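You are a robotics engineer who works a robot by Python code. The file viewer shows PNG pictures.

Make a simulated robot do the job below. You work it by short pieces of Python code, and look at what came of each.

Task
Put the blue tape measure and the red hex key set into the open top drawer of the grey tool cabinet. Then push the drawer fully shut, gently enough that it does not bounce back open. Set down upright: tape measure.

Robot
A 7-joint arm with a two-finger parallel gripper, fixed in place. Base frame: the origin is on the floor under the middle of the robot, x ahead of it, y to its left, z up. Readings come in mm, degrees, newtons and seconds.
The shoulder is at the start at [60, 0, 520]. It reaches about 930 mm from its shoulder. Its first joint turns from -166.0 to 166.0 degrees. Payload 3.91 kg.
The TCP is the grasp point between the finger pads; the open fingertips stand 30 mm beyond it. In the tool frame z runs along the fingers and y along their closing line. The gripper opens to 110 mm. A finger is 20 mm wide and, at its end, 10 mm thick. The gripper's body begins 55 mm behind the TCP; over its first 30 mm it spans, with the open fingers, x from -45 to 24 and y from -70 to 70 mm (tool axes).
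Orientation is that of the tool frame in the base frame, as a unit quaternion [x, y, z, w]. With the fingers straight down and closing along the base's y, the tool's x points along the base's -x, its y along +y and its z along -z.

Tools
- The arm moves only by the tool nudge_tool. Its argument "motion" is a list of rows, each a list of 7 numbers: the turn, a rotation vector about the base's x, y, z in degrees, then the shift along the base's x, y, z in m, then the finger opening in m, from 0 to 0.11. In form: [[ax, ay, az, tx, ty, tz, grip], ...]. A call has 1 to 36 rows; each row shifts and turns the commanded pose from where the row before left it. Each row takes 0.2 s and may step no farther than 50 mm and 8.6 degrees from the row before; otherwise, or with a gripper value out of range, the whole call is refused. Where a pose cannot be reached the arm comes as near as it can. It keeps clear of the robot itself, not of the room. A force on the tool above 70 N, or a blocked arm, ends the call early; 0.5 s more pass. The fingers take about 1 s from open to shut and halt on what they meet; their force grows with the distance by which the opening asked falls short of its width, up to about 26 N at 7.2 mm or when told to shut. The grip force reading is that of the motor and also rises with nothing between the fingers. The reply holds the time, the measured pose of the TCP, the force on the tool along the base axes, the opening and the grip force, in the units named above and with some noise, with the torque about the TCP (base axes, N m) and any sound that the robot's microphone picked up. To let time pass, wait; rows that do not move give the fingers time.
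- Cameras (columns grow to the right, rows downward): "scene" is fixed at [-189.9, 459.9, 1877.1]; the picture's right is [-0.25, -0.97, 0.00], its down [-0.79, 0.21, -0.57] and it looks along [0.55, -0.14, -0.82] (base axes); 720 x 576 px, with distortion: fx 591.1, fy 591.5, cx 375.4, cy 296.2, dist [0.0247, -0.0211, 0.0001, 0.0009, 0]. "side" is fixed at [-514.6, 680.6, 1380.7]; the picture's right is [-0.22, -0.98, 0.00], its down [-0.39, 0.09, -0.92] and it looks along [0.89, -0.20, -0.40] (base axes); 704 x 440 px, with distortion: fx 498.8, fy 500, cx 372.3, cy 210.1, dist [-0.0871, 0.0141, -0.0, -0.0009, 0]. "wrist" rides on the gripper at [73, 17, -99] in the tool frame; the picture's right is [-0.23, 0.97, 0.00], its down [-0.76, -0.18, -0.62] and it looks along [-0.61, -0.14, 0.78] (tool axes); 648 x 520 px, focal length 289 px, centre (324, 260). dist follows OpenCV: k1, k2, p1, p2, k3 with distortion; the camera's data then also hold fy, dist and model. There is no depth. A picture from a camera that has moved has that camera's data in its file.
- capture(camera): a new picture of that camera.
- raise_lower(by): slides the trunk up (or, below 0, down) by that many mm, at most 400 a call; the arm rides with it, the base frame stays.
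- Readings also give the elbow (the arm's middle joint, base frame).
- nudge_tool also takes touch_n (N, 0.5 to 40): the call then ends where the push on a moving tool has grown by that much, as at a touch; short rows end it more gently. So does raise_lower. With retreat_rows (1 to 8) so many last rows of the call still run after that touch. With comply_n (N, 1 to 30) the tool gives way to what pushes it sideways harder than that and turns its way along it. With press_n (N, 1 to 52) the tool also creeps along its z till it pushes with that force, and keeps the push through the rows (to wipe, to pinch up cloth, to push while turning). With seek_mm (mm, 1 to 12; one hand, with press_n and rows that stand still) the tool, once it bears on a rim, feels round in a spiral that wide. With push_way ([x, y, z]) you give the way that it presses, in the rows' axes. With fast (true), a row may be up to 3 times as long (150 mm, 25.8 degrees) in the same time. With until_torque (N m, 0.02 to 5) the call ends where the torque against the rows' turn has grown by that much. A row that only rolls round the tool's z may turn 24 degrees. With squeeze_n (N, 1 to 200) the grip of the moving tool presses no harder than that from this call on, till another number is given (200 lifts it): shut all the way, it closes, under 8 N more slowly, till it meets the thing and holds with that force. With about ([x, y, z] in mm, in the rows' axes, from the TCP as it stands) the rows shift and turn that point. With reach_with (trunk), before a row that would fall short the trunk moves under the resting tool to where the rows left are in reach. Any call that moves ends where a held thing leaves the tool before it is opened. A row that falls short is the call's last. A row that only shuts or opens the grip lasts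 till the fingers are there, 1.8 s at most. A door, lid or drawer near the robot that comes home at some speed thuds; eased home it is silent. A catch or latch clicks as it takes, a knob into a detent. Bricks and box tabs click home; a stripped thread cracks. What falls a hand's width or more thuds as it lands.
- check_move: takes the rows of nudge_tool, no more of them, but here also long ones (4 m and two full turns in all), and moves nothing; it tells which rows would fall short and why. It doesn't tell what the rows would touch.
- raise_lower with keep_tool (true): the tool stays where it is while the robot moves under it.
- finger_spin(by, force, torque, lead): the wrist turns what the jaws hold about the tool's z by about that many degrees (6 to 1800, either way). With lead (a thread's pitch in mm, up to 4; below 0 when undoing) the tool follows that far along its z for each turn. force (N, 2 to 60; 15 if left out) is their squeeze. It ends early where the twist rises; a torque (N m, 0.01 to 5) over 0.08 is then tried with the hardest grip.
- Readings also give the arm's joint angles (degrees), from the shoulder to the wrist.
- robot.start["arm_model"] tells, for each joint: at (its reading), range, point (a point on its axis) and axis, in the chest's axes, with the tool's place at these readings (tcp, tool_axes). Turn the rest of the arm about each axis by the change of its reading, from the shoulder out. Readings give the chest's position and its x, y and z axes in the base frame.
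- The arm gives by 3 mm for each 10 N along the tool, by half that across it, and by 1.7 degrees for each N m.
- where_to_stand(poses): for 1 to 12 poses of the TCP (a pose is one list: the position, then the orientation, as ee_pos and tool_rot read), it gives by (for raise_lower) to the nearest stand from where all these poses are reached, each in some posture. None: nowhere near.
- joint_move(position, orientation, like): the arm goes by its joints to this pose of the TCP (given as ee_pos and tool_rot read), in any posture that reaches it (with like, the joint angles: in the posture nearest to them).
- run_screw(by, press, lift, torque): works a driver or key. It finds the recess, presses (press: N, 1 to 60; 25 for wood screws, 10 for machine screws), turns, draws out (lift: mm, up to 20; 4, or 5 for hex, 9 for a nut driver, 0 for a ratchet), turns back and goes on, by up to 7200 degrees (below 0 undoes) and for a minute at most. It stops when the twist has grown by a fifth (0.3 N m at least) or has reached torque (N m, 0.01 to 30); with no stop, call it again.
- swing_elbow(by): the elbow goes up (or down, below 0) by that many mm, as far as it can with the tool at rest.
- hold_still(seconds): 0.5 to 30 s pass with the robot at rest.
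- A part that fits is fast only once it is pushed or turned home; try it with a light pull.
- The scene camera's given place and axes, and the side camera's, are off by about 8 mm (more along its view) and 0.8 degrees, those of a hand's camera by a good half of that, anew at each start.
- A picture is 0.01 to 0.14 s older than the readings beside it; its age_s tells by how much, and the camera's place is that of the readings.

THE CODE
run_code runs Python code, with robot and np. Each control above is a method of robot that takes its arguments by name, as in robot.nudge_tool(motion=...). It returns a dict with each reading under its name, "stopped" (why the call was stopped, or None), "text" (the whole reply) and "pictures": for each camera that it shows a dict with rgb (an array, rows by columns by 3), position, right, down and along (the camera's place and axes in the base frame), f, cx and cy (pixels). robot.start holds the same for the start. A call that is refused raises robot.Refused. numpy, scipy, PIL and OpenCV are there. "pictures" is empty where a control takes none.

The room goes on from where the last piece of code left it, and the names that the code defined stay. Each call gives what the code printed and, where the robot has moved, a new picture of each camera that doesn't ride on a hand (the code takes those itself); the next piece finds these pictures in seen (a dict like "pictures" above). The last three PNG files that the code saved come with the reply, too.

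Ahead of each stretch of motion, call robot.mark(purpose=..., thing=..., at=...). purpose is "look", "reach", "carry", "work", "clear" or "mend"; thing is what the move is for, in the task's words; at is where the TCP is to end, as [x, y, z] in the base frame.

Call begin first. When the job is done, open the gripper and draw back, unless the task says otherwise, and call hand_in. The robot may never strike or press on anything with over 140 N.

Request:
begin()

```text
The code runs in /workdir/runs/start0.
time_s: 0.0
ee_pos: [446.5, -44.8, 831.5]
tool_rot: [0.0, 1.0, 0.0, 0.0]
force: [-0.4, 0.4, 0.6]
torque: [0.01, -0.02, -0.01]
width: 110.0
gripper_force: 0.0
joint angles: [17.1, 5.6, 11.9, 65.6, -1.2, 108.9, -5.7]
elbow: [133.4, -15.1, 888.3]
trunk travel left (down, up): [-75.0, 115.0]
chest position: [0.4, 0.6, 519.8]
chest axes: [[1.0, 0.0, -0.0014], [0.0, 1.0, -0.0009], [0.0014, 0.0009, 1.0]]
at 0 s; pictures: scene, side
```

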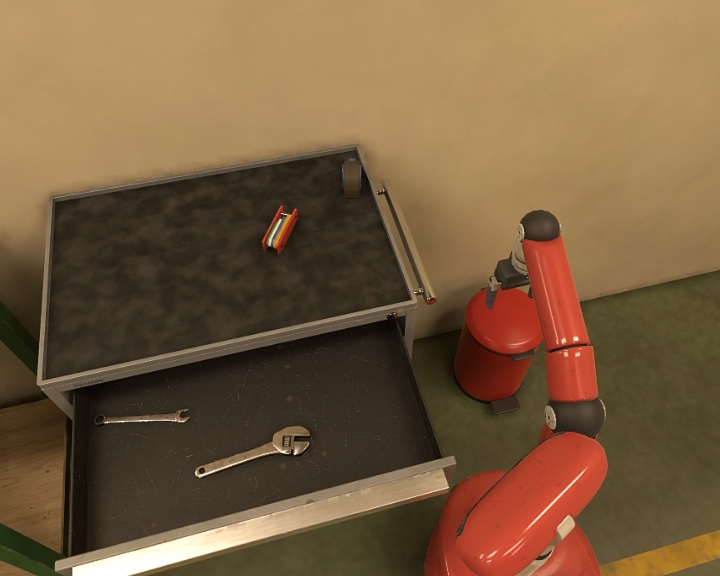

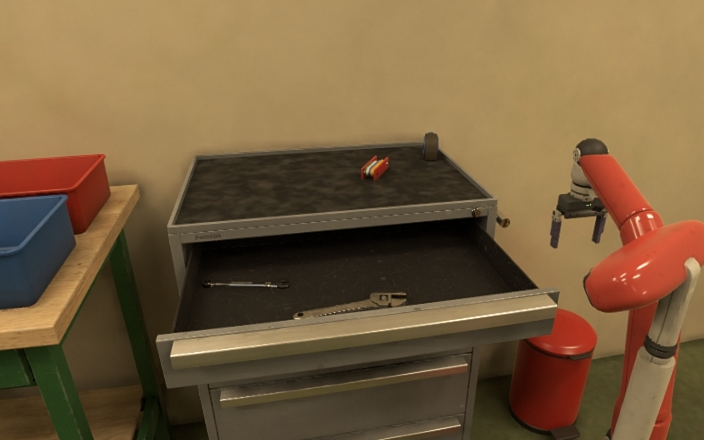

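```python
import cv2
from PIL import Image
S=robot.start
print({k:(v if k not in('pictures',) else list(v.keys())) for k,v in S.items()})
for k,p in S['pictures'].items():
    print(k,{a:b for a,b in p.items() if a!='rgb'})
def crop(p,box,sc,name):
    im=Image.fromarray(p['rgb']).crop(box); im=im.resize((im.width*sc,im.height*sc),Image.BICUBIC); im.save(name)
crop(S['pictures']['scene'],(240,130,460,330),5,'a.png')
crop(S['pictures']['side'],(340,110,540,250),6,'b.png')
w=robot.capture(camera='wrist')
print(w['text'])
Image.fromarray(w['pictures']['wrist']['rgb']).save('c.png')
```

```text
{'stopped': None, 'text': 'time_s: 0.0\nee_pos: [446.5, -44.8, 831.5]\ntool_rot: [0.0, 1.0, 0.0, 0.0]\nforce: [-0.4, 0.4, 0.6]\ntorque: [0.01, -0.02, -0.01]\nwidth: 110.0\ngripper_force: 0.0\njoint angles: [17.1, 5.6, 11.9, 65.6, -1.2, 108.9, -5.7]\nelbow: [133.4, -15.1, 888.3]\ntrunk travel left (down, up): [-75.0, 115.0]\nchest position: [0.4, 0.6, 519.8]\nchest axes: [[1.0, 0.0, -0.0014], [0.0, 1.0, -0.0009], [0.0014, 0.0009, 1.0]]', 'time_s': 0.0, 'ee_pos': [446.5, -44.8, 831.5], 'tool_rot': [0.0, 1.0, 0.0, 0.0], 'force': [-0.4, 0.4, 0.6], 'torque': [0.01, -0.02, -0.01], 'width': 110.0, 'gripper_force': 0.0, 'joint angles': [17.1, 5.6, 11.9, 65.6, -1.2, 108.9, -5.7], 'elbow': [133.4, -15.1, 888.3], 'trunk travel left (down, up)': [-75.0, 115.0], 'chest position': [0.4, 0.6, 519.8], 'chest axes': [[1.0, 0.0, -0.0014], [0.0, 1.0, -0.0009], [0.0014, 0.0009, 1.0]], 'pictures': ['scene', 'wrist', 'side'], 'arm_model': {'at': [17.11, 5.59, 11.89, 65.63, -1.2, 108.87, -5.66], 'range': [[-164.0, 164.0], [-84.0, 118.0], [-147.0, 147.0], [2.0, 147.0], [-164.0, 164.0], [-115.0, 115.0], [-172.0, 172.0]], 'point': [[59.5, -0.3, -167.2], [59.3, -0.5, 0.3], [69.6, -3.8, 112.1], [131.4, -14.9, 369.4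], [223.1, -24.9, 441.3], [444.2, -47.0, 517.7], [444.3, -46.9, 447.7]], 'axis': [[0.0014, 0.0009, -1.0], [0.2942, 0.9557, 0.0012], [0.0918, -0.0296, 0.9953], [0.0919, 0.9955, 0.0211], [0.941, -0.0938, 0.325], [0.0987, 0.9951, 0.0013], [0.0017, 0.0011, -1.0]], 'slides': [False, False, False, False, False, False, False], 'tcp': [444.6, -46.7, 312.7], 'tool_axes': [[-1.0, 0.0001, -0.0017], [0.0001, 1.0, 0.0011], [0.0017, 0.0011, -1.0]]}}
scene {'position': array([-189.9,  459.9, 1877.1]), 'right': array([-0.2521, -0.9677,  0.    ]), 'down': array([-0.7935,  0.2067, -0.5724]), 'along': array([ 0.554 , -0.1443, -0.8199]), 'f': 591.1, 'cx': 375.4, 'cy': 296.2, 'fy': 591.5, 'dist': array([ 0.0247, -0.0211,  0.0001,  0.0009,  0.    ]), 'model': 'radial', 'age_s': 0.039}
wrist {'position': array([374.2, -28.3, 930.1]), 'right': array([ 2.278e-01,  9.737e-01, -7.000e-04]), 'down': array([ 0.7621, -0.1778,  0.6226]), 'along': array([ 0.6061, -0.1423, -0.7826]), 'f': 289.2, 'cx': 324.0, 'cy': 260.0, 'age_s': 0.021}
side {'position': array([-514.6,  680.6, 1380.7]), 'right': array([-0.2175, -0.9761,  0.    ]), 'down': array([-0.3935,  0.0877, -0.9152]), 'along': array([ 0.8932, -0.199 , -0.4031]), 'f': 498.8, 'cx': 372.3, 'cy': 210.1, 'fy': 500.0, 'dist': array([-0.0871,  0.0141, -0.    , -0.0009,  0.    ]), 'model': 'radial', 'age_s': 0.044}
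taken
at 0 s; pictures: a.png, b.png, c.png
```

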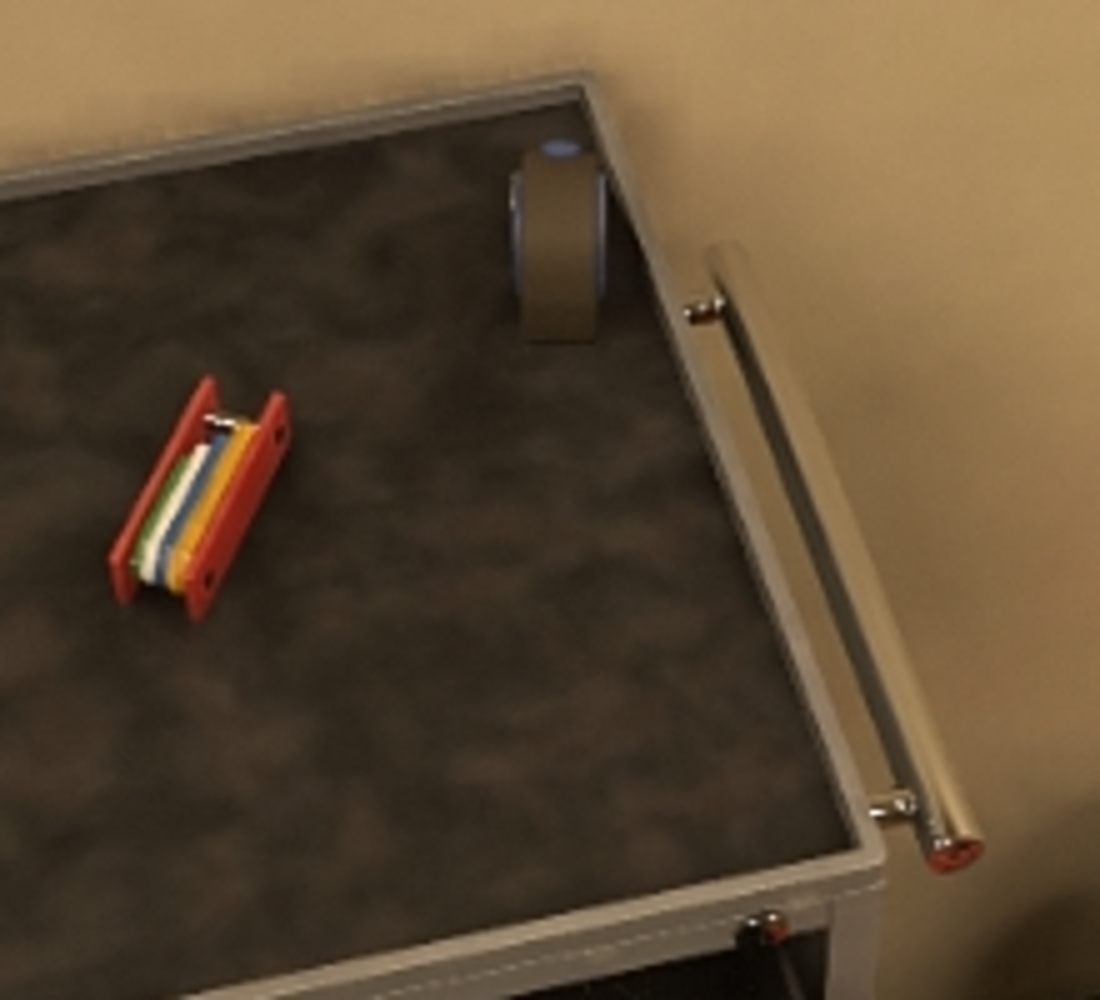

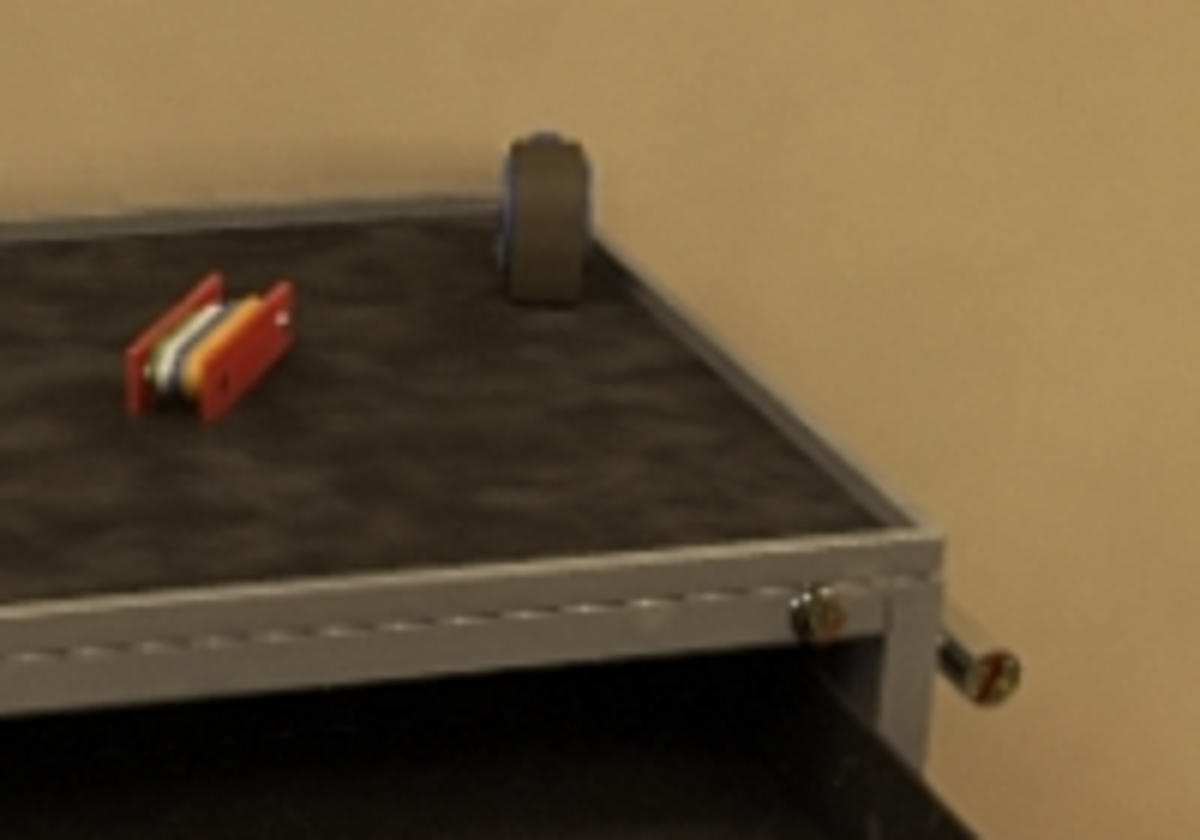

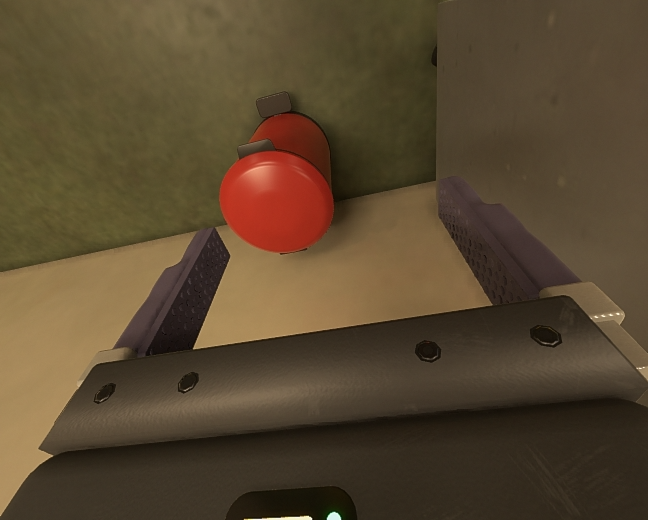

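```python
from scipy.spatial.transform import Rotation as R
from PIL import ImageDraw
def K(p): return np.array([[p['f'],0,p['cx']],[0,p.get('fy',p['f']),p['cy']],[0,0,1.]])
def D(p): return np.array(p.get('dist',np.zeros(5)),float)
def Rm(p): return np.array([p['right'],p['down'],p['along']],float)
def ray(p,uv):
    n=cv2.undistortPoints(np.array([[uv]],float),K(p),D(p))[0,0]
    d=Rm(p).T@np.array([n[0],n[1],1]); return np.array(p['position'],float),d/np.linalg.norm(d)
def proj(p,X):
    Xc=(np.atleast_2d(X)-p['position'])@Rm(p).T
    return cv2.projectPoints(Xc.astype(float),np.zeros(3),np.zeros(3),K(p),D(p))[0][:,0]
def onz(p,uv,z):
    o,d=ray(p,uv); return o+d*(z-o[2])/d[2]
def tri(*obs):
    A=np.zeros((3,3));b=np.zeros(3);rs=[ray(p,uv) for p,uv in obs]
    for o,d in rs:
        M=np.eye(3)-np.outer(d,d);A+=M;b+=M@o
    X=np.linalg.solve(A,b)
    return X.round(1),[round(float(np.linalg.norm(np.cross(X-o,d))),1) for o,d in rs]
def crop(p,box,sc,name,gain=1,step=10,pts=None):
    a=np.clip(255*(p['rgb']/255.)**(1/gain),0,255).astype(np.uint8)
    im=Image.fromarray(a).crop(box); im=im.resize((im.width*sc,im.height*sc),Image.BICUBIC)
    d=ImageDraw.Draw(im)
    for x in range((box[0]//step+1)*step,box[2],step):
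        X=(x-box[0]+.5)*sc; d.line([X,0,X,8],fill='cyan'); d.text((X+2,8),str(x),fill='cyan')
    for y in range((box[1]//step+1)*step,box[3],step):
        Y=(y-box[1]+.5)*sc; d.line([0,Y,8,Y],fill='cyan'); d.text((10,Y-4),str(y),fill='cyan')
    if pts is not None:
        for u,v in proj(p,np.array(pts,float)):
            X=(u-box[0]+.5)*sc;Y=(v-box[1]+.5)*sc
            d.ellipse([X-3,Y-3,X+3,Y+3],outline='lime')
    im.save(name)
sc0=S['pictures']['scene']; sd0=S['pictures']['side']
crop(sc0,(340,280,480,520),5,'a.png',1.5)
crop(sd0,(440,180,580,360),6,'b.png',1.5)
crop(sc0,(20,350,180,576),5,'c.png',1.5)
```

```text
at 0 s; pictures: a.png, b.png, c.png
```

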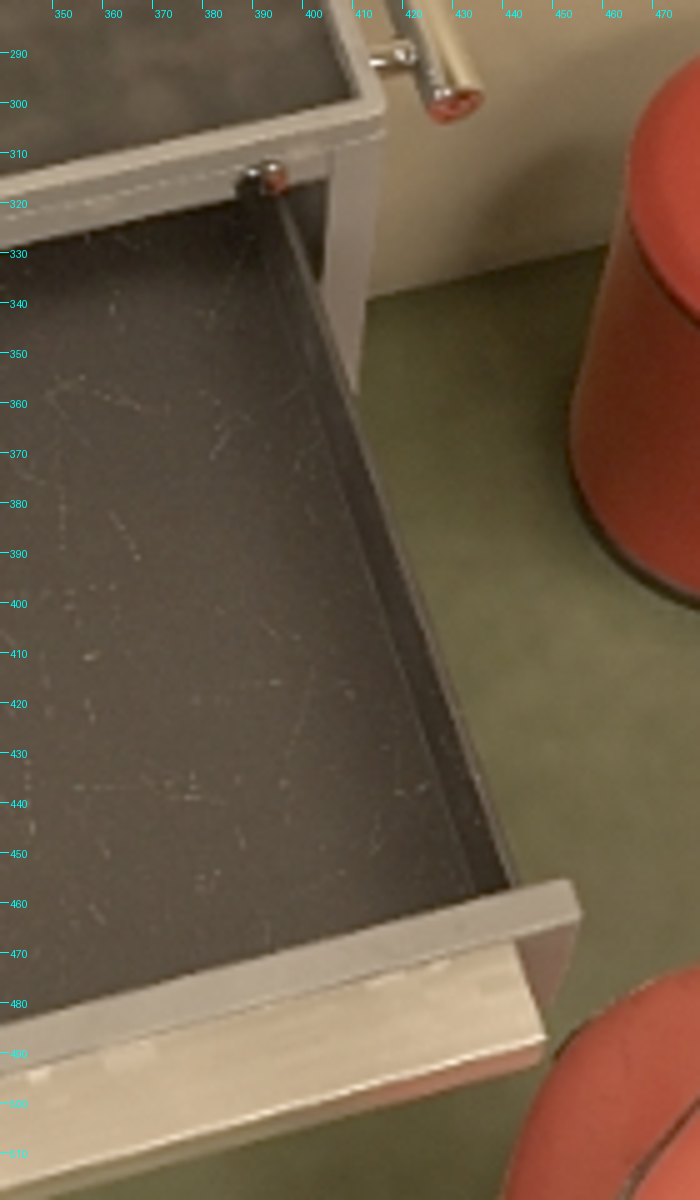

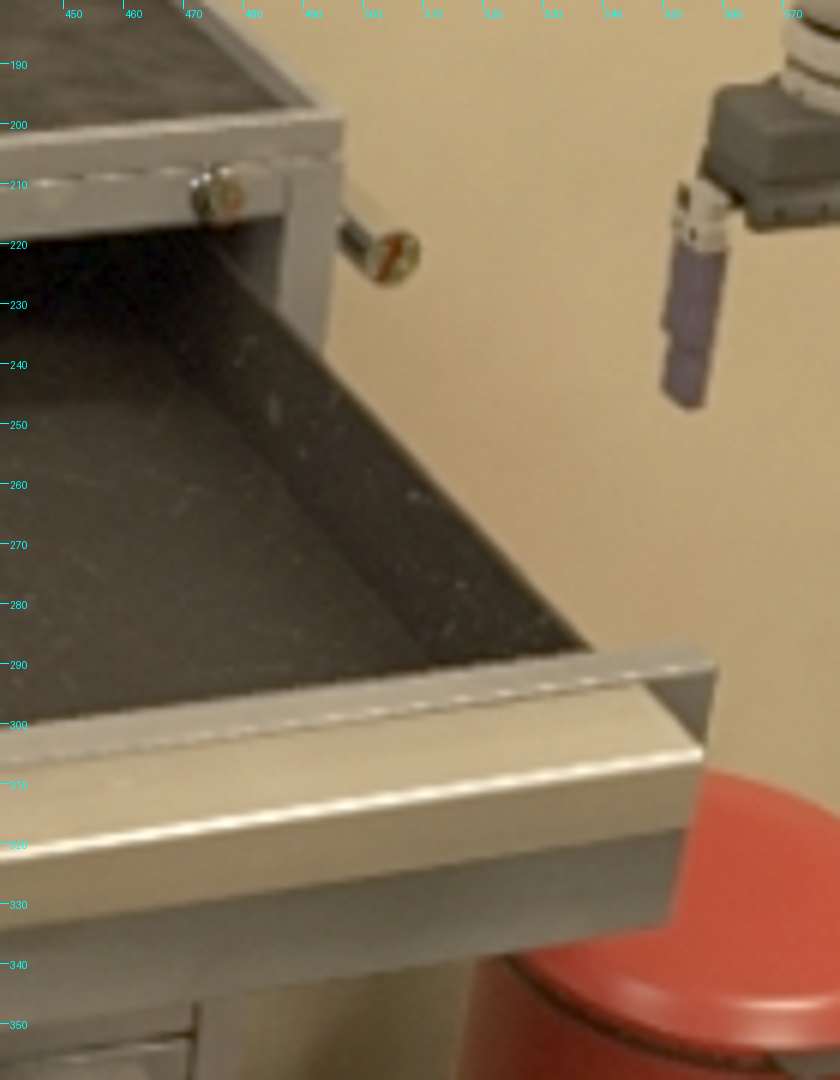

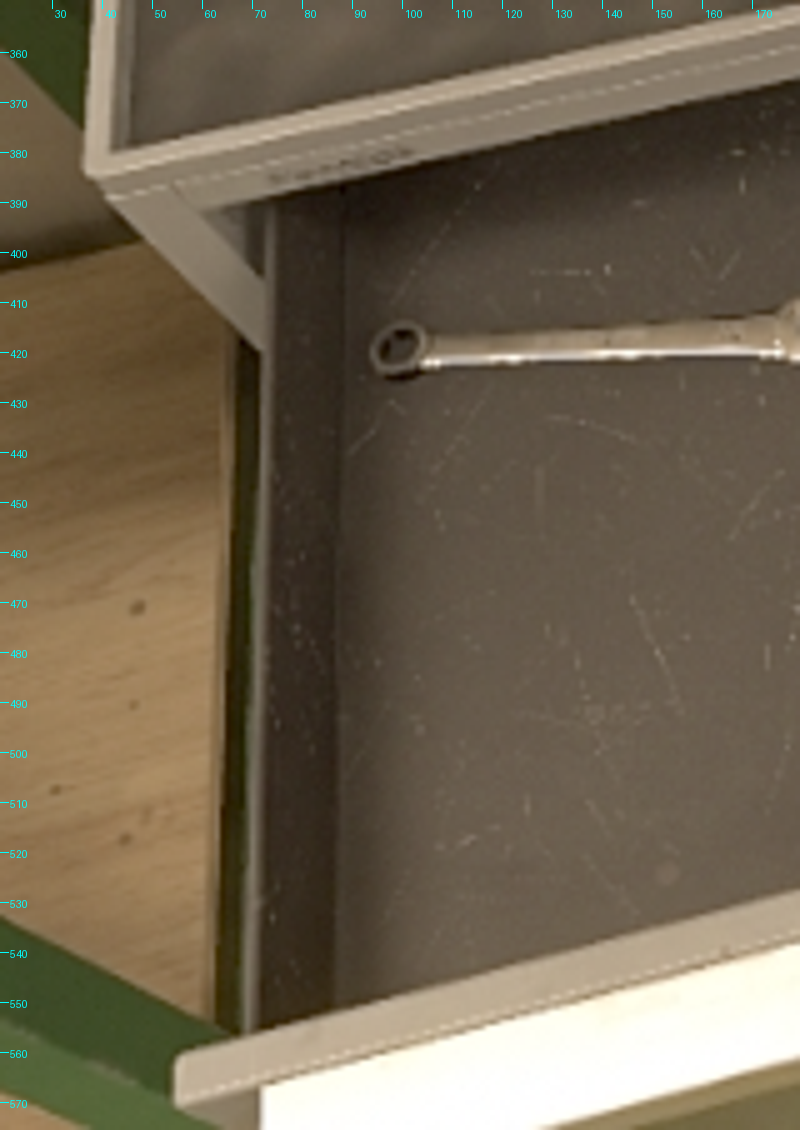

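```python
crop(sd0,(140,140,300,400),4,'a.png',1.5)
crop(sc0,(20,130,470,576),2,'b.png',1.7,step=20)
crop(sd0,(140,110,580,440),3,'c.png',1.7,step=20)
```

```text
at 0 s; pictures: a.png, b.png, c.png
```

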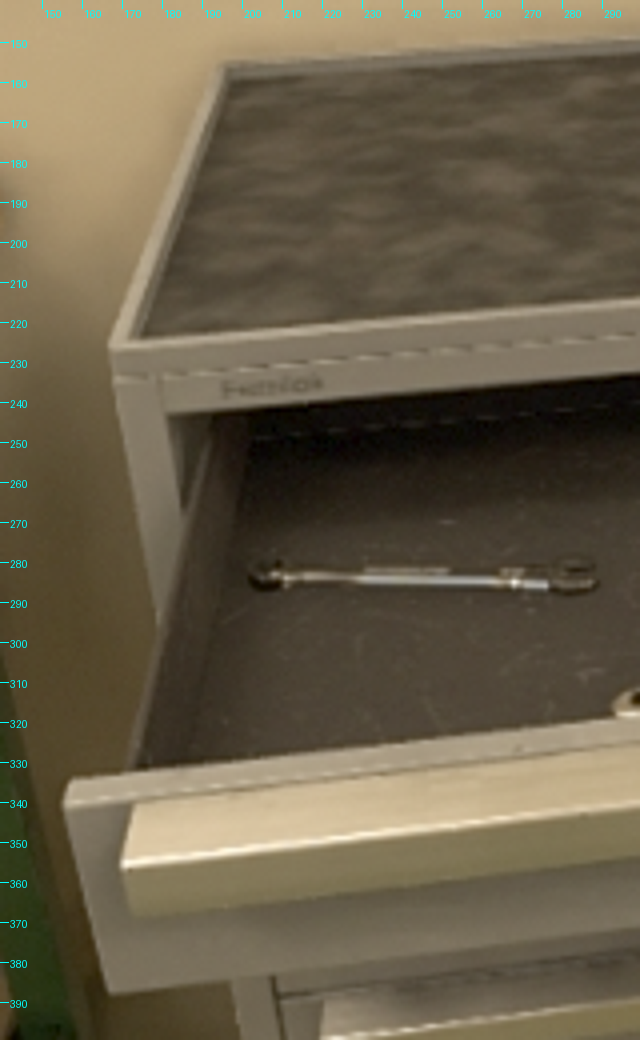

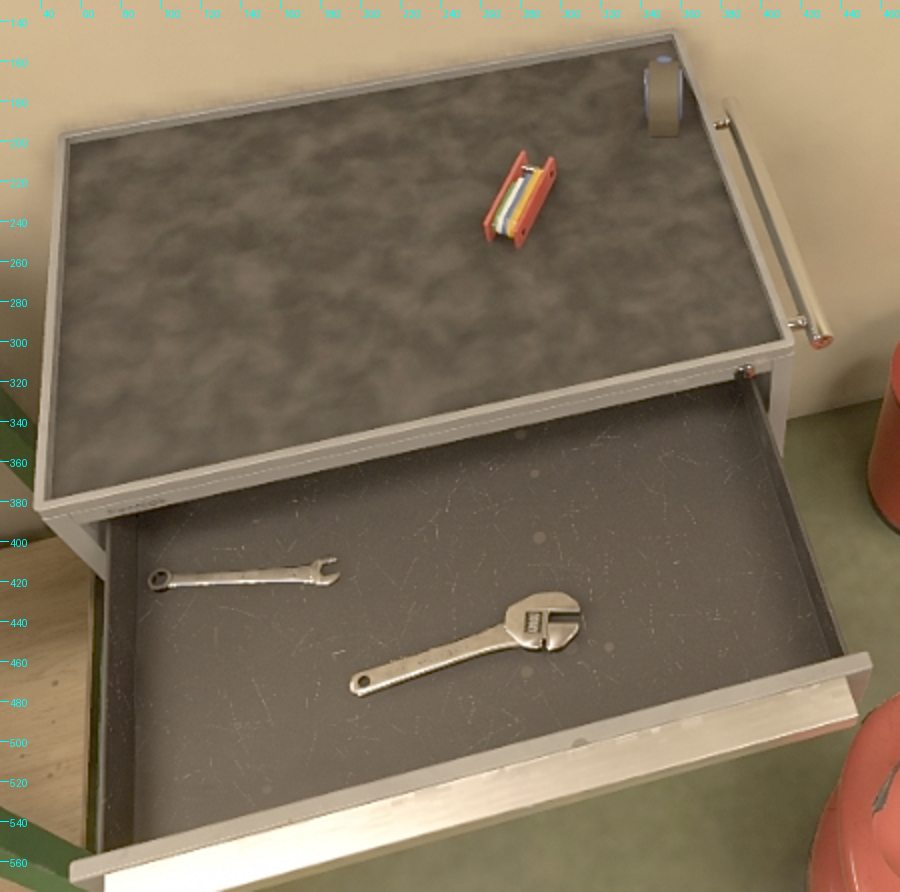

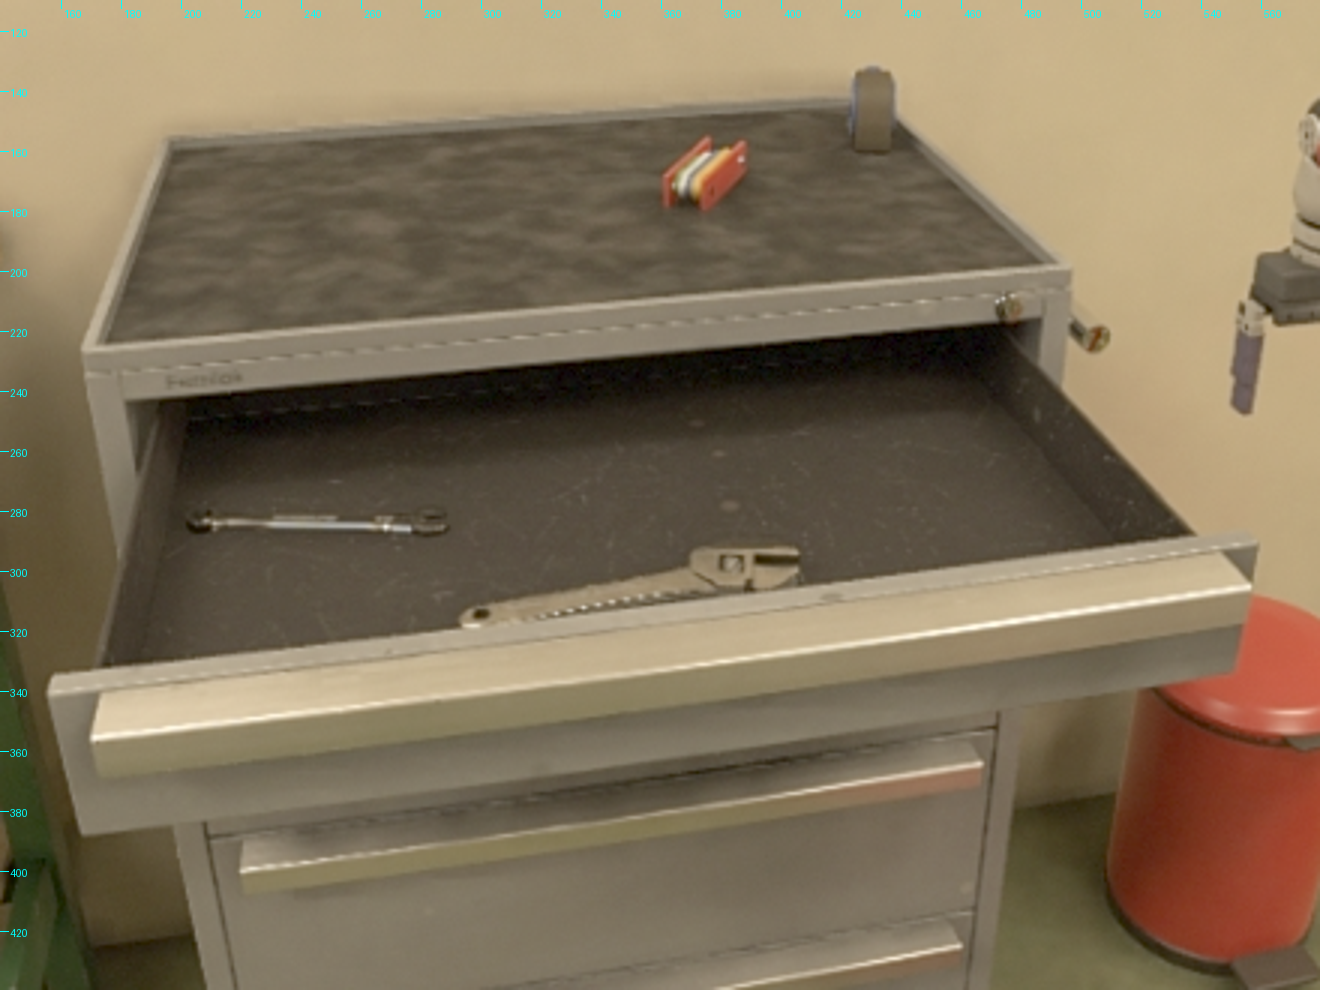

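```python
pairs={
'top FR':((416.2,302),(496.5,199)),
'top FL':((36.8,384),(167,227.3)),
'top BL':((50.5,196),(195,155)),
'dr front R top outer':((455.7,462),(558.8,290.3)),
'dr front L top outer':((54.7,570.2),(155.7,340.3)),
'handle R top outer':((448.3,487),(556.3,304.8)),
'open FL top':((60,391.5),(181,242.7)),
'open FR top':((405,315),(486.3,215.3)),
'ring':((99.3,419.3),(206,282.8)),
'wrench hole':((201,470.3),(300,314.3)),
'wrench worm':((286.5,441.3),(383.7,297.3)),
'bar end':((430.7,300.3),(505.3,222.5)),
'tape bot near':((351.5,198),(430.5,160)),
'tape button':((351.6,159.2),(430.5,132.3)),
'hex far L top':((281.3,205),(375.5,155)),
'hex far R top':((295.2,208),(387.5,156.5)),
'hex near L top':((262.7,240.5),(361.3,168.5)),
'hex near R top':((277.5,243.5),(374,170.5)),
'hex near R bot':((278.7,253.5),(374.3,180)),
'hex near L bot':((264.3,250.5),(362,179)),
}
for k,(a,b) in pairs.items(): print(k,*tri((sc0,a),(sd0,b)))
t=np.array(S['ee_pos'])
pts=[t+[dx,dy,-30] for dx in(-10,10) for dy in(-65,-55,55,65)]
crop(sc0,(470,230,560,320),10,'a.png',1.3,pts=pts)
crop(sd0,(535,180,625,270),10,'b.png',1.3,pts=pts)
crop(S['pictures']['wrist'],(150,130,550,330),3,'c.png',1.3,pts=pts,step=20)
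```

```text
top FR [377.7 223.9 981.4] [11.0, 11.0]
top FL [382.1 883.7 982.4] [8.6, 8.6]
top BL [815.9 876.8 991.1] [11.2, 11.2]
dr front R top outer [ 89.6 243.5 938.3] [10.0, 10.0]
dr front L top outer [ 89.5 861.7 941.9] [6.0, 6.0]
handle R top outer [ 55.3 268.  936.7] [9.5, 9.5]
open FL top [378.9 861.9 948.8] [7.7, 7.7]
open FR top [377.6 243.8 945.8] [11.0, 11.0]
ring [350.  824.2 872.8] [8.5, 8.5]
wrench hole [208.5 655.7 874.1] [8.6, 8.6]
wrench worm [218.6 505.2 880.9] [9.0, 9.0]
bar end [425.2 172.5 900.1] [12.9, 12.9]
tape bot near [662.5 276.4 981.3] [13.0, 13.0]
tape button [ 711.1  262.6 1041.5] [13.0, 13.0]
hex far L top [ 655.9  423.  1006.7] [11.6, 11.6]
hex far R top [ 641.1  396.6 1005.8] [12.5, 12.5]
hex near L top [ 579.1  473.8 1000.4] [10.5, 10.5]
hex near R top [566.1 446.8 998. ] [11.2, 11.2]
hex near R bot [558.  448.2 977.5] [11.5, 11.5]
hex near L bot [573.5 474.3 976.6] [11.4, 11.4]
at 0 s; pictures: a.png, b.png, c.png
```

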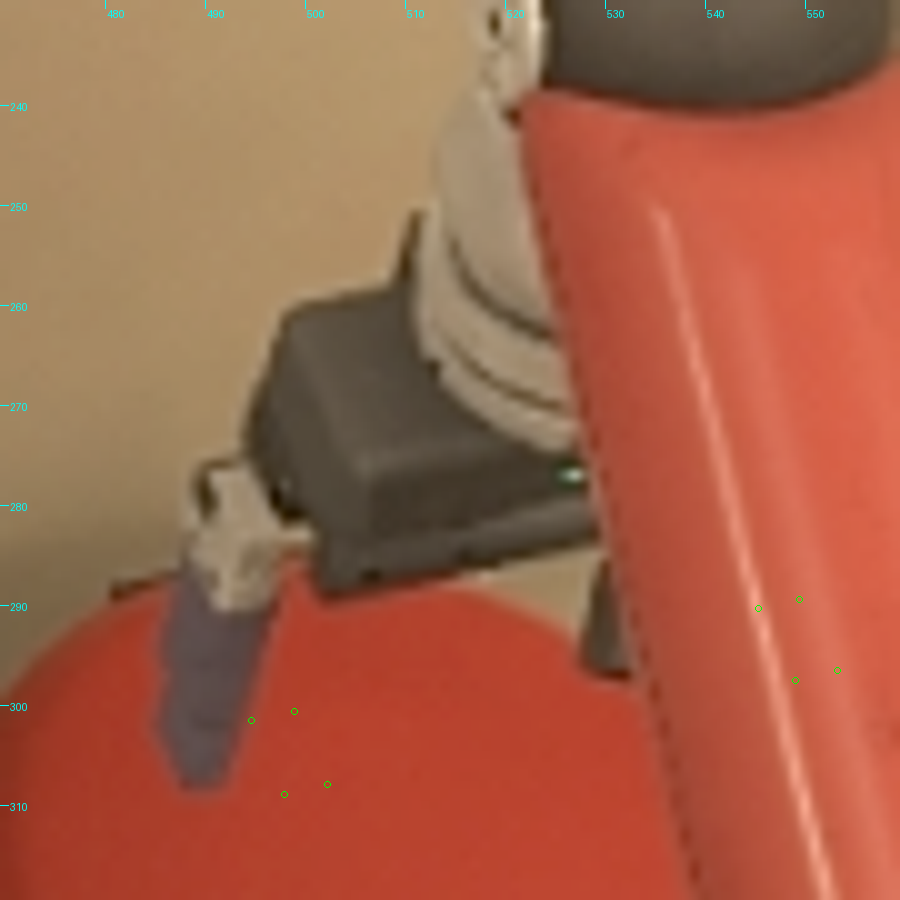

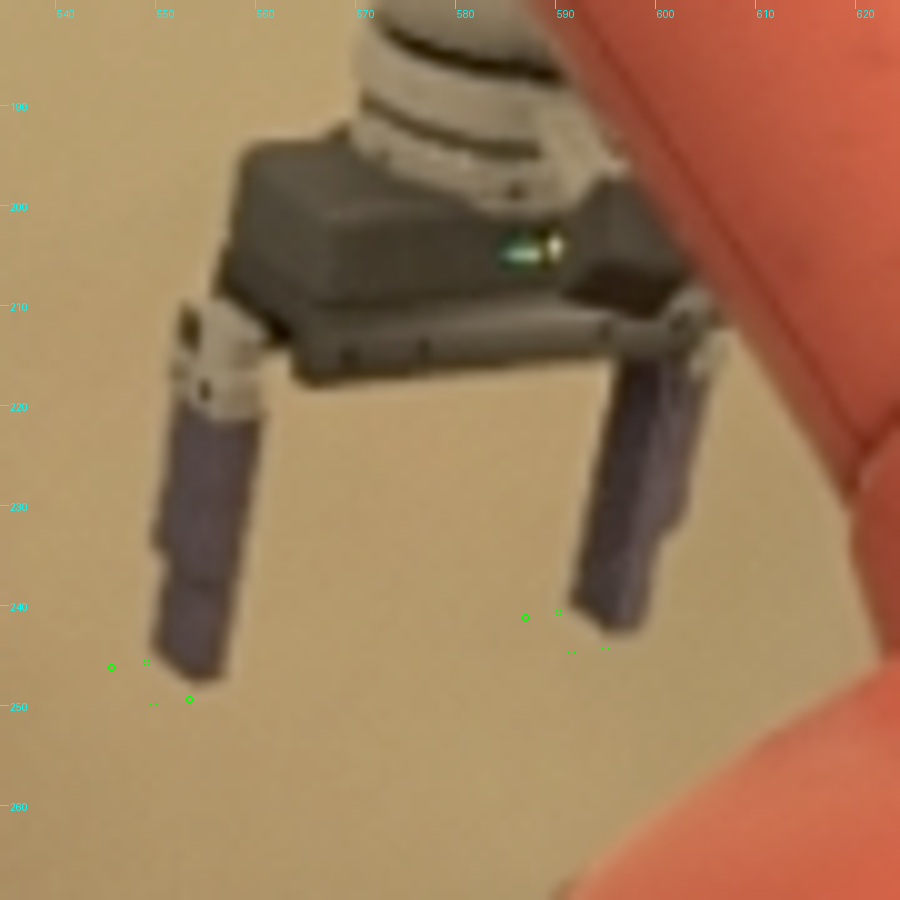

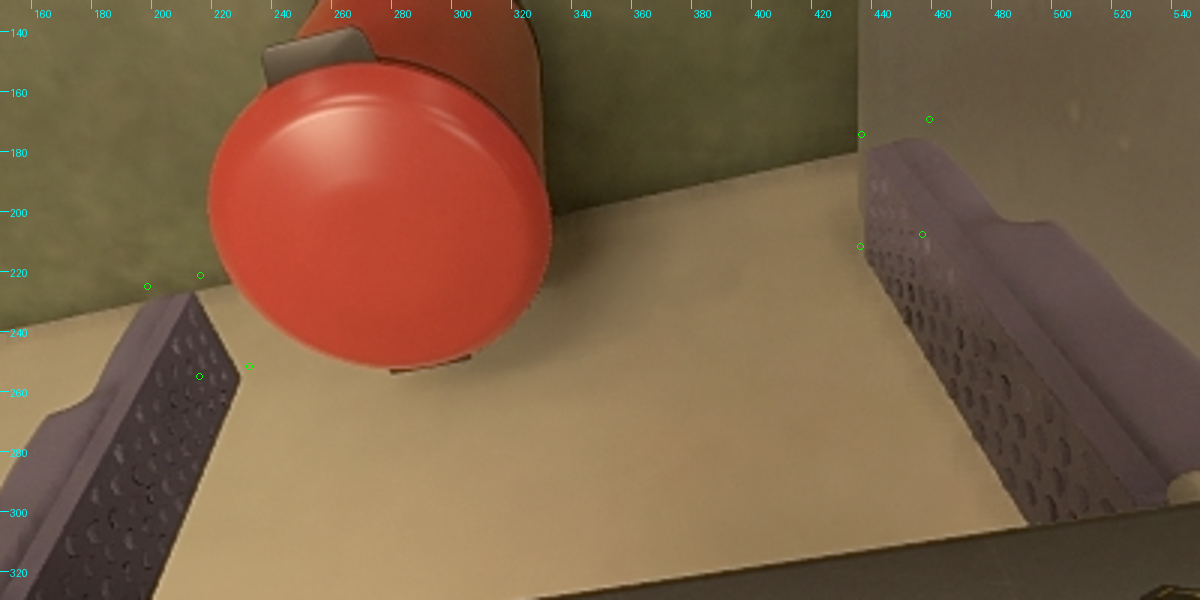

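```python
from scipy.optimize import least_squares
def adj(p,c):
    q=dict(p); Rr=R.from_rotvec(np.radians(c[3:6])).as_matrix()
    q['position']=np.array(p['position'])+c[:3]
    for k in('right','down','along'): q[k]=Rr@np.array(p[k])
    return q
names=list(pairs)
X0=np.array([tri((sc0,a),(sd0,b))[0] for a,b in pairs.values()])
known=[('scene',t+[0,60,-29],(488.6,305)),('side',t+[0,60,-29],(553.3,245.8)),('side',t+[0,-60,-29],(595.2,241))]
def res(v):
    c1,c2=v[:6],v[6:12]; X=v[12:].reshape(-1,3); P=dict(zip(names,X))
    A=adj(sc0,c1);B=adj(sd0,c2)
    r=[c1[:3]/6,c1[3:]/.5,c2[:3]/6,c2[3:]/.5]
    r.append(((proj(A,X)-np.array([a for a,b in pairs.values()]))/.6).ravel())
    r.append(((proj(B,X)-np.array([b for a,b in pairs.values()]))/.6).ravel())
    for cam,x,uv in known: r.append((proj(A if cam=='scene' else B,x)[0]-uv)/.6)
    r.append(np.array([P['top FR'][2]-P['top FL'][2],P['top BL'][2]-P['top FL'][2],P['dr front R top outer'][2]-P['dr front L top outer'][2],P['open FL top'][2]-P['open FR top'][2],
      np.dot(P['top FR']-P['top FL'],P['top BL']-P['top FL'])/660,(P['ring'][2]-P['wrench hole'][2])/3])/1.)
    return np.concatenate(r)
sol=least_squares(res,np.r_[np.zeros(12),X0.ravel()])
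print(sol.cost,sol.x[:12].round(2))
for n,x in zip(names,sol.x[12:].reshape(-1,3)): print(n,x.round(1))
cS,cD=sol.x[:6],sol.x[6:12]
AM=S['arm_model']
q0=np.array(AM['at']);PT=np.array(AM['point']);AX=np.array(AM['axis']);AX/=np.linalg.norm(AX,axis=1)[:,None];RG=np.array(AM['range'])
CH=np.array(S['chest axes']).T
def fk(q,cz=634.8):
    Rr=np.eye(3);tt=np.zeros(3);pts=[];axs=[]
    for i in range(7):
        pts.append(Rr@PT[i]+tt);axs.append(Rr@AX[i])
        Ri=R.from_rotvec(AX[i]*np.radians(q[i]-q0[i])).as_matrix()
        tt=Rr@(PT[i]-Ri@PT[i])+tt;Rr=Rr@Ri
    c=np.array([.4,.6,cz])
    return CH@(Rr@np.array(AM['tcp'])+tt)+c, CH@Rr@np.array(AM['tool_axes']).T, np.array(pts)@CH.T+c, np.array(axs)@CH.T
print(fk(q0,519.8)[:3])
```

```text
5.742129867043791 [-3.58 -3.79  4.09 -0.38 -0.01 -0.64  3.28 -0.83 -3.31  0.01  0.2   0.39]
top FR [390.6 212.  967.1]
top FL [396.3 884.5 966.8]
top BL [852.2 880.4 966.9]
dr front R top outer [ 93.9 234.9 929. ]
dr front L top outer [ 95.9 861.2 929.3]
handle R top outer [ 59.2 259.8 927.3]
open FL top [393.7 862.4 931.6]
open FR top [390.  232.4 931.6]
ring [362.6 823.3 856.3]
wrench hole [217.6 652.  858.8]
wrench worm [226.8 499.2 867.2]
bar end [439.6 159.  884.1]
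tape bot near [687.6 263.1 962.3]
tape button [ 739.1  248.6 1023.1]
hex far L top [681.  413.6 988. ]
hex far R top [665.7 386.8 987.2]
hex near L top [600.6 465.9 982.7]
hex near R top [587.1 438.5 980.4]
hex near R bot [578.6 440.  959.7]
hex near L bot [594.8 466.6 958.4]
(array([445.43778, -45.81857, 831.91959]), array([[-1.00000238e+00,  1.01540000e-04,  3.00000000e-04],
       [ 9.84700000e-05,  1.00000099e+00,  2.00000000e-04],
       [-3.00090000e-04,  1.99860000e-04, -1.00000337e+00]]), array([[ 5.96659200e+01,  1.49520000e-01,  3.52516970e+02],
       [ 5.97004200e+01,  1.00270000e-01,  5.20017430e+02],
       [ 7.01569400e+01, -3.09911000e+00,  6.31805980e+02],
       [ 1.32317160e+02, -1.39675400e+01,  8.89029450e+02],
       [ 2.24117820e+02, -2.39028300e+01,  9.60810070e+02],
       [ 4.45324780e+02, -4.59340700e+01,  1.03692042e+03],
       [ 4.45326780e+02, -4.58970700e+01,  9.66920190e+02]]))
at 0 s; pictures: none, as the robot has not moved
```

```python
def ori(head,tilt,camup=True):
    h,tl=np.radians([head,tilt])
    z=np.array([np.sin(tl)*np.cos(h),np.sin(tl)*np.sin(h),-np.cos(tl)])
    y=np.array([-np.sin(h),np.cos(h),0.])
    if camup:y=-y
    return np.array([np.cross(y,z),y,z]).T
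sh=np.array([59.7,0,635])
for nm,p,heads in(('tape',[710,256,1000],[-16,0,74]),('hex',[625,430,985],[-33,-20,-10,0,10,20,30,45,57,70])):
    for h in heads:
        print(nm,h,[(tl,int(np.linalg.norm(np.array(p)-205*ori(h,tl)[:,2]-sh))) for tl in(40,45,50,55,60,65,70,75,80,90)])
for p,h,tl in(([710,256,1000],-16,60),([710,256,1000],-16,70),([710,256,1000],-16,75),([710,256,1000],-16,80),([620,410,985],57,55),([620,410,985],57,60),([620,410,985],57,65)):
    for cu in(True,False):
        r=robot.where_to_stand(poses=[list(map(float,p))+R.from_matrix(ori(h,tl,cu)).as_quat().tolist()])
        print(p,h,tl,cu,r['text'])
# averaged pictures
def avg(cam,n=8):
    ps=[robot.capture(camera=cam)['pictures'][cam] for _ in range(n)]
    q=dict(ps[-1]);q['rgb']=np.mean([p['rgb'] for p in ps],0).round().astype(np.uint8)
    for k in('position','right','down','along'):q[k]=np.mean([p[k] for p in ps],0)
    return q
scA=avg('scene');sdA=avg('side')
crop(scA,(330,145,380,205),16,'a.png',1.6,step=5)
crop(sdA,(410,122,452,170),20,'b.png',1.6,step=5)
crop(scA,(250,195,310,262),15,'c.png',1.6,step=5)
```

```text
tape -16 [(40, 795), (45, 780), (50, 765), (55, 750), (60, 735), (65, 721), (70, 707), (75, 694), (80, 682), (90, 660)]
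tape 0 [(40, 779), (45, 762), (50, 745), (55, 728), (60, 712), (65, 696), (70, 681), (75, 666), (80, 653), (90, 630)]
tape 74 [(40, 816), (45, 803), (50, 791), (55, 778), (60, 766), (65, 754), (70, 742), (75, 730), (80, 719), (90, 699)]
hex -33 [(40, 845), (45, 837), (50, 828), (55, 818), (60, 809), (65, 800), (70, 790), (75, 781), (80, 772), (90, 755)]
hex -20 [(40, 823), (45, 811), (50, 800), (55, 788), (60, 777), (65, 766), (70, 755), (75, 744), (80, 734), (90, 715)]
hex -10 [(40, 807), (45, 794), (50, 780), (55, 767), (60, 754), (65, 741), (70, 729), (75, 717), (80, 706), (90, 686)]
hex 0 [(40, 793), (45, 778), (50, 763), (55, 749), (60, 734), (65, 720), (70, 707), (75, 694), (80, 682), (90, 661)]
hex 10 [(40, 782), (45, 766), (50, 750), (55, 734), (60, 718), (65, 703), (70, 689), (75, 675), (80, 662), (90, 640)]
hex 20 [(40, 774), (45, 757), (50, 740), (55, 723), (60, 707), (65, 691), (70, 675), (75, 661), (80, 648), (90, 625)]
hex 30 [(40, 770), (45, 752), (50, 734), (55, 717), (60, 700), (65, 683), (70, 668), (75, 653), (80, 639), (90, 616)]
hex 45 [(40, 770), (45, 752), (50, 734), (55, 717), (60, 700), (65, 684), (70, 668), (75, 653), (80, 640), (90, 616)]
hex 57 [(40, 776), (45, 759), (50, 742), (55, 725), (60, 709), (65, 693), (70, 678), (75, 664), (80, 651), (90, 628)]
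hex 70 [(40, 788), (45, 772), (50, 757), (55, 742), (60, 727), (65, 712), (70, 698), (75, 685), (80, 672), (90, 651)]
[710, 256, 1000] -16 60 True by: None
[710, 256, 1000] -16 60 False by: None
[710, 256, 1000] -16 70 True by: None
[710, 256, 1000] -16 70 False by: None
[710, 256, 1000] -16 75 True by: None
[710, 256, 1000] -16 75 False by: None
[710, 256, 1000] -16 80 True by: None
[710, 256, 1000] -16 80 False by: None
[620, 410, 985] 57 55 True by: None
[620, 410, 985] 57 55 False by: None
[620, 410, 985] 57 60 True by: None
[620, 410, 985] 57 60 False by: None
[620, 410, 985] 57 65 True by: None
[620, 410, 985] 57 65 False by: None
at 0 s; pictures: scene, side, a.png, b.png, c.png
```

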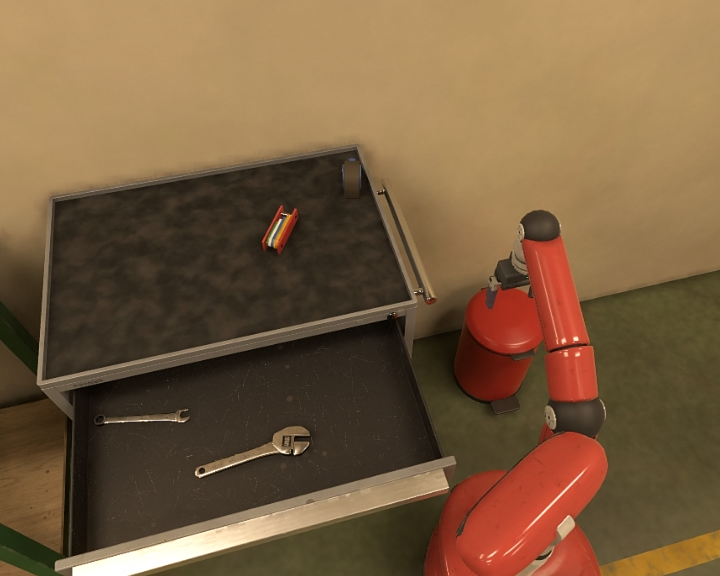

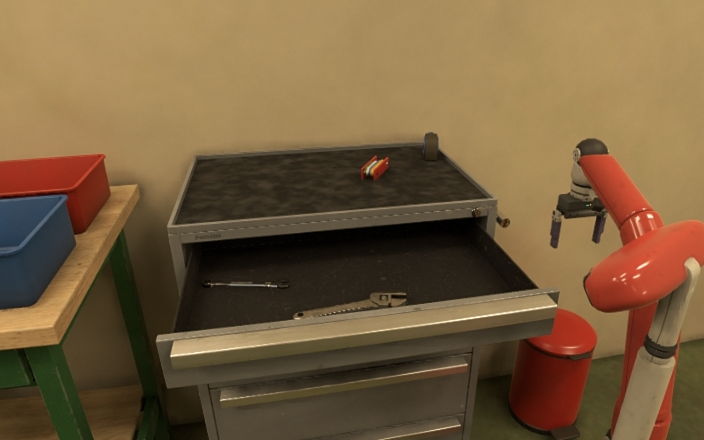

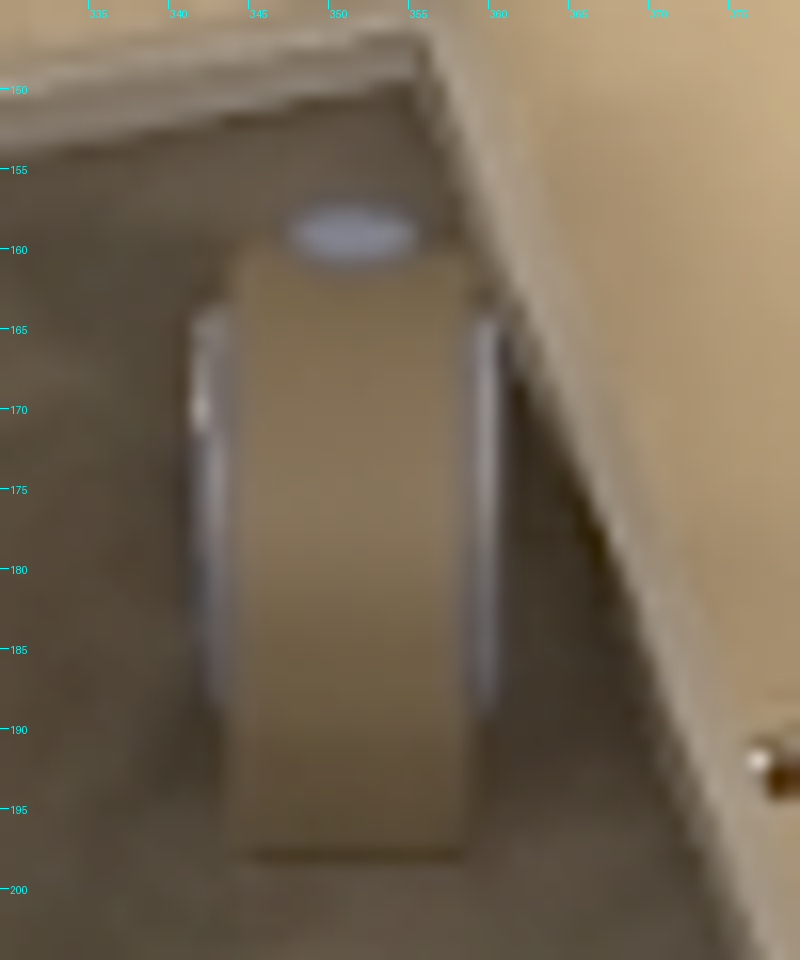

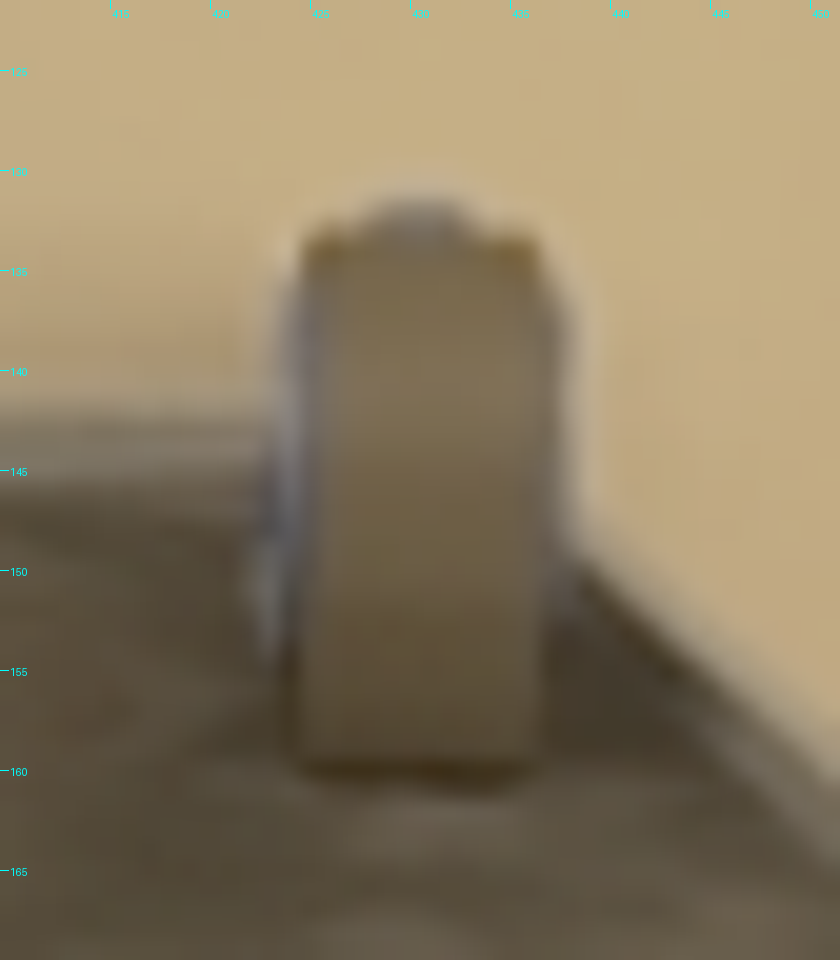

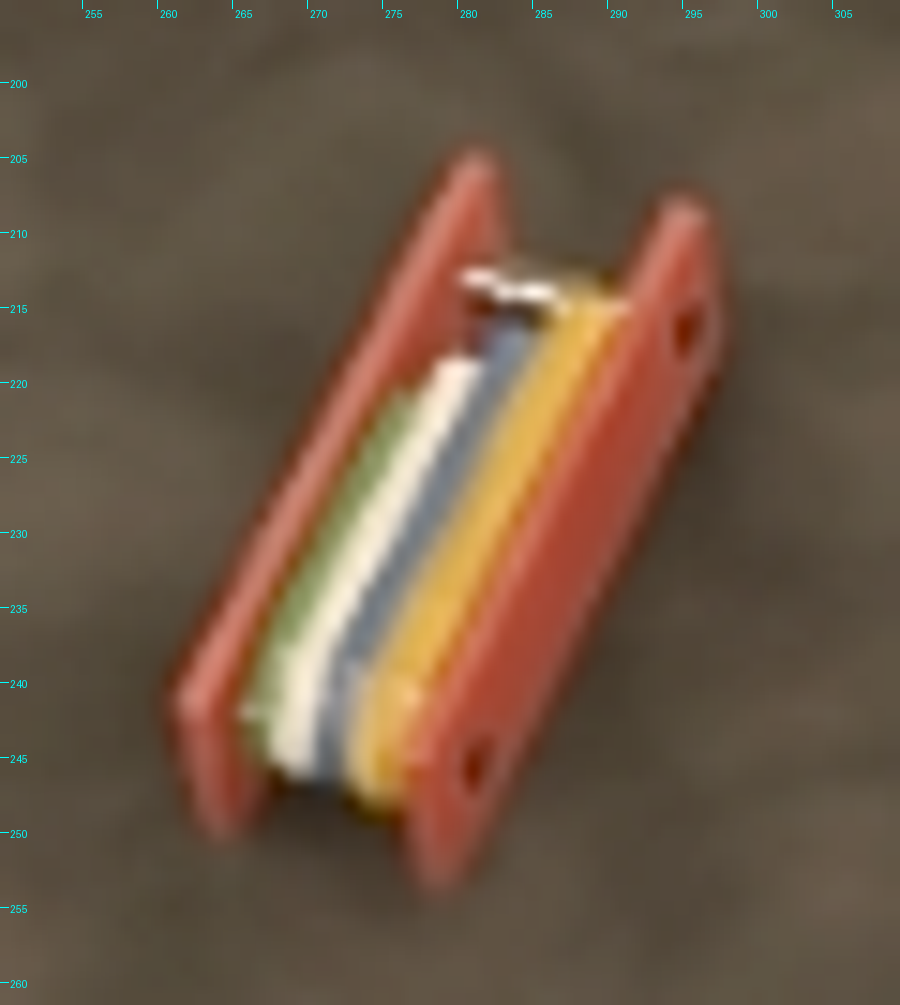

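```python
def pose(p,Rt): return list(map(float,p))+R.from_matrix(Rt).as_quat().tolist()
for x in(600,630,660,680,700):
    for tl in(70,90):
        p=[x,256,1000];Rt=ori(-14,tl)
        print(p,tl,int(np.linalg.norm(np.array(p)-205*Rt[:,2]-sh)),robot.where_to_stand(poses=[pose(p,Rt)])['text'])
def row(p0,R0,p1,R1,g):
    return np.r_[np.degrees(R.from_matrix(R1@R0.T).as_rotvec()),(np.array(p1,float)-p0)/1000,g].tolist()
R0=R.from_quat(S['tool_rot']).as_matrix()
for p,h,tl in(([710,256,1000],-14,70),([710,256,1000],-14,80),([620,410,985],57,65)):
    print(robot.check_move(motion=[row(t,R0,p,ori(h,tl,False),.11)])['text'])
```

```text
[600, 256, 1000] 70 637 by: 100.0
[600, 256, 1000] 90 585 by: 100.0
[630, 256, 1000] 70 654 by: 100.0
[630, 256, 1000] 90 603 by: 100.0
[660, 256, 1000] 70 672 by: 100.0
[660, 256, 1000] 90 622 by: 100.0
[680, 256, 1000] 70 684 by: None
[680, 256, 1000] 90 635 by: 100.0
[700, 256, 1000] 70 697 by: None
[700, 256, 1000] 90 649 by: 100.0
would fall short: row 1 (row 1: the arm is stretched; short by 141.0 mm and 23.0 degrees; the last pose is in reach with the trunk moved by 100.0 mm; with reach_with the robot looks for a place from which the rows are in reach)
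would fall short: row 1 (row 1: the arm is stretched; short by 64.0 mm and 11.0 degrees; the last pose is in reach with the trunk moved by 50.0 mm; with reach_with the robot looks for a place from which the rows are in reach)
would fall short: row 1 (row 1: the arm is stretched; short by 102.0 mm and 16.0 degrees; the last pose is in reach with the trunk moved by 50.0 mm; with reach_with the robot looks for a place from which the rows are in reach)
at 0 s; pictures: scene, side
```

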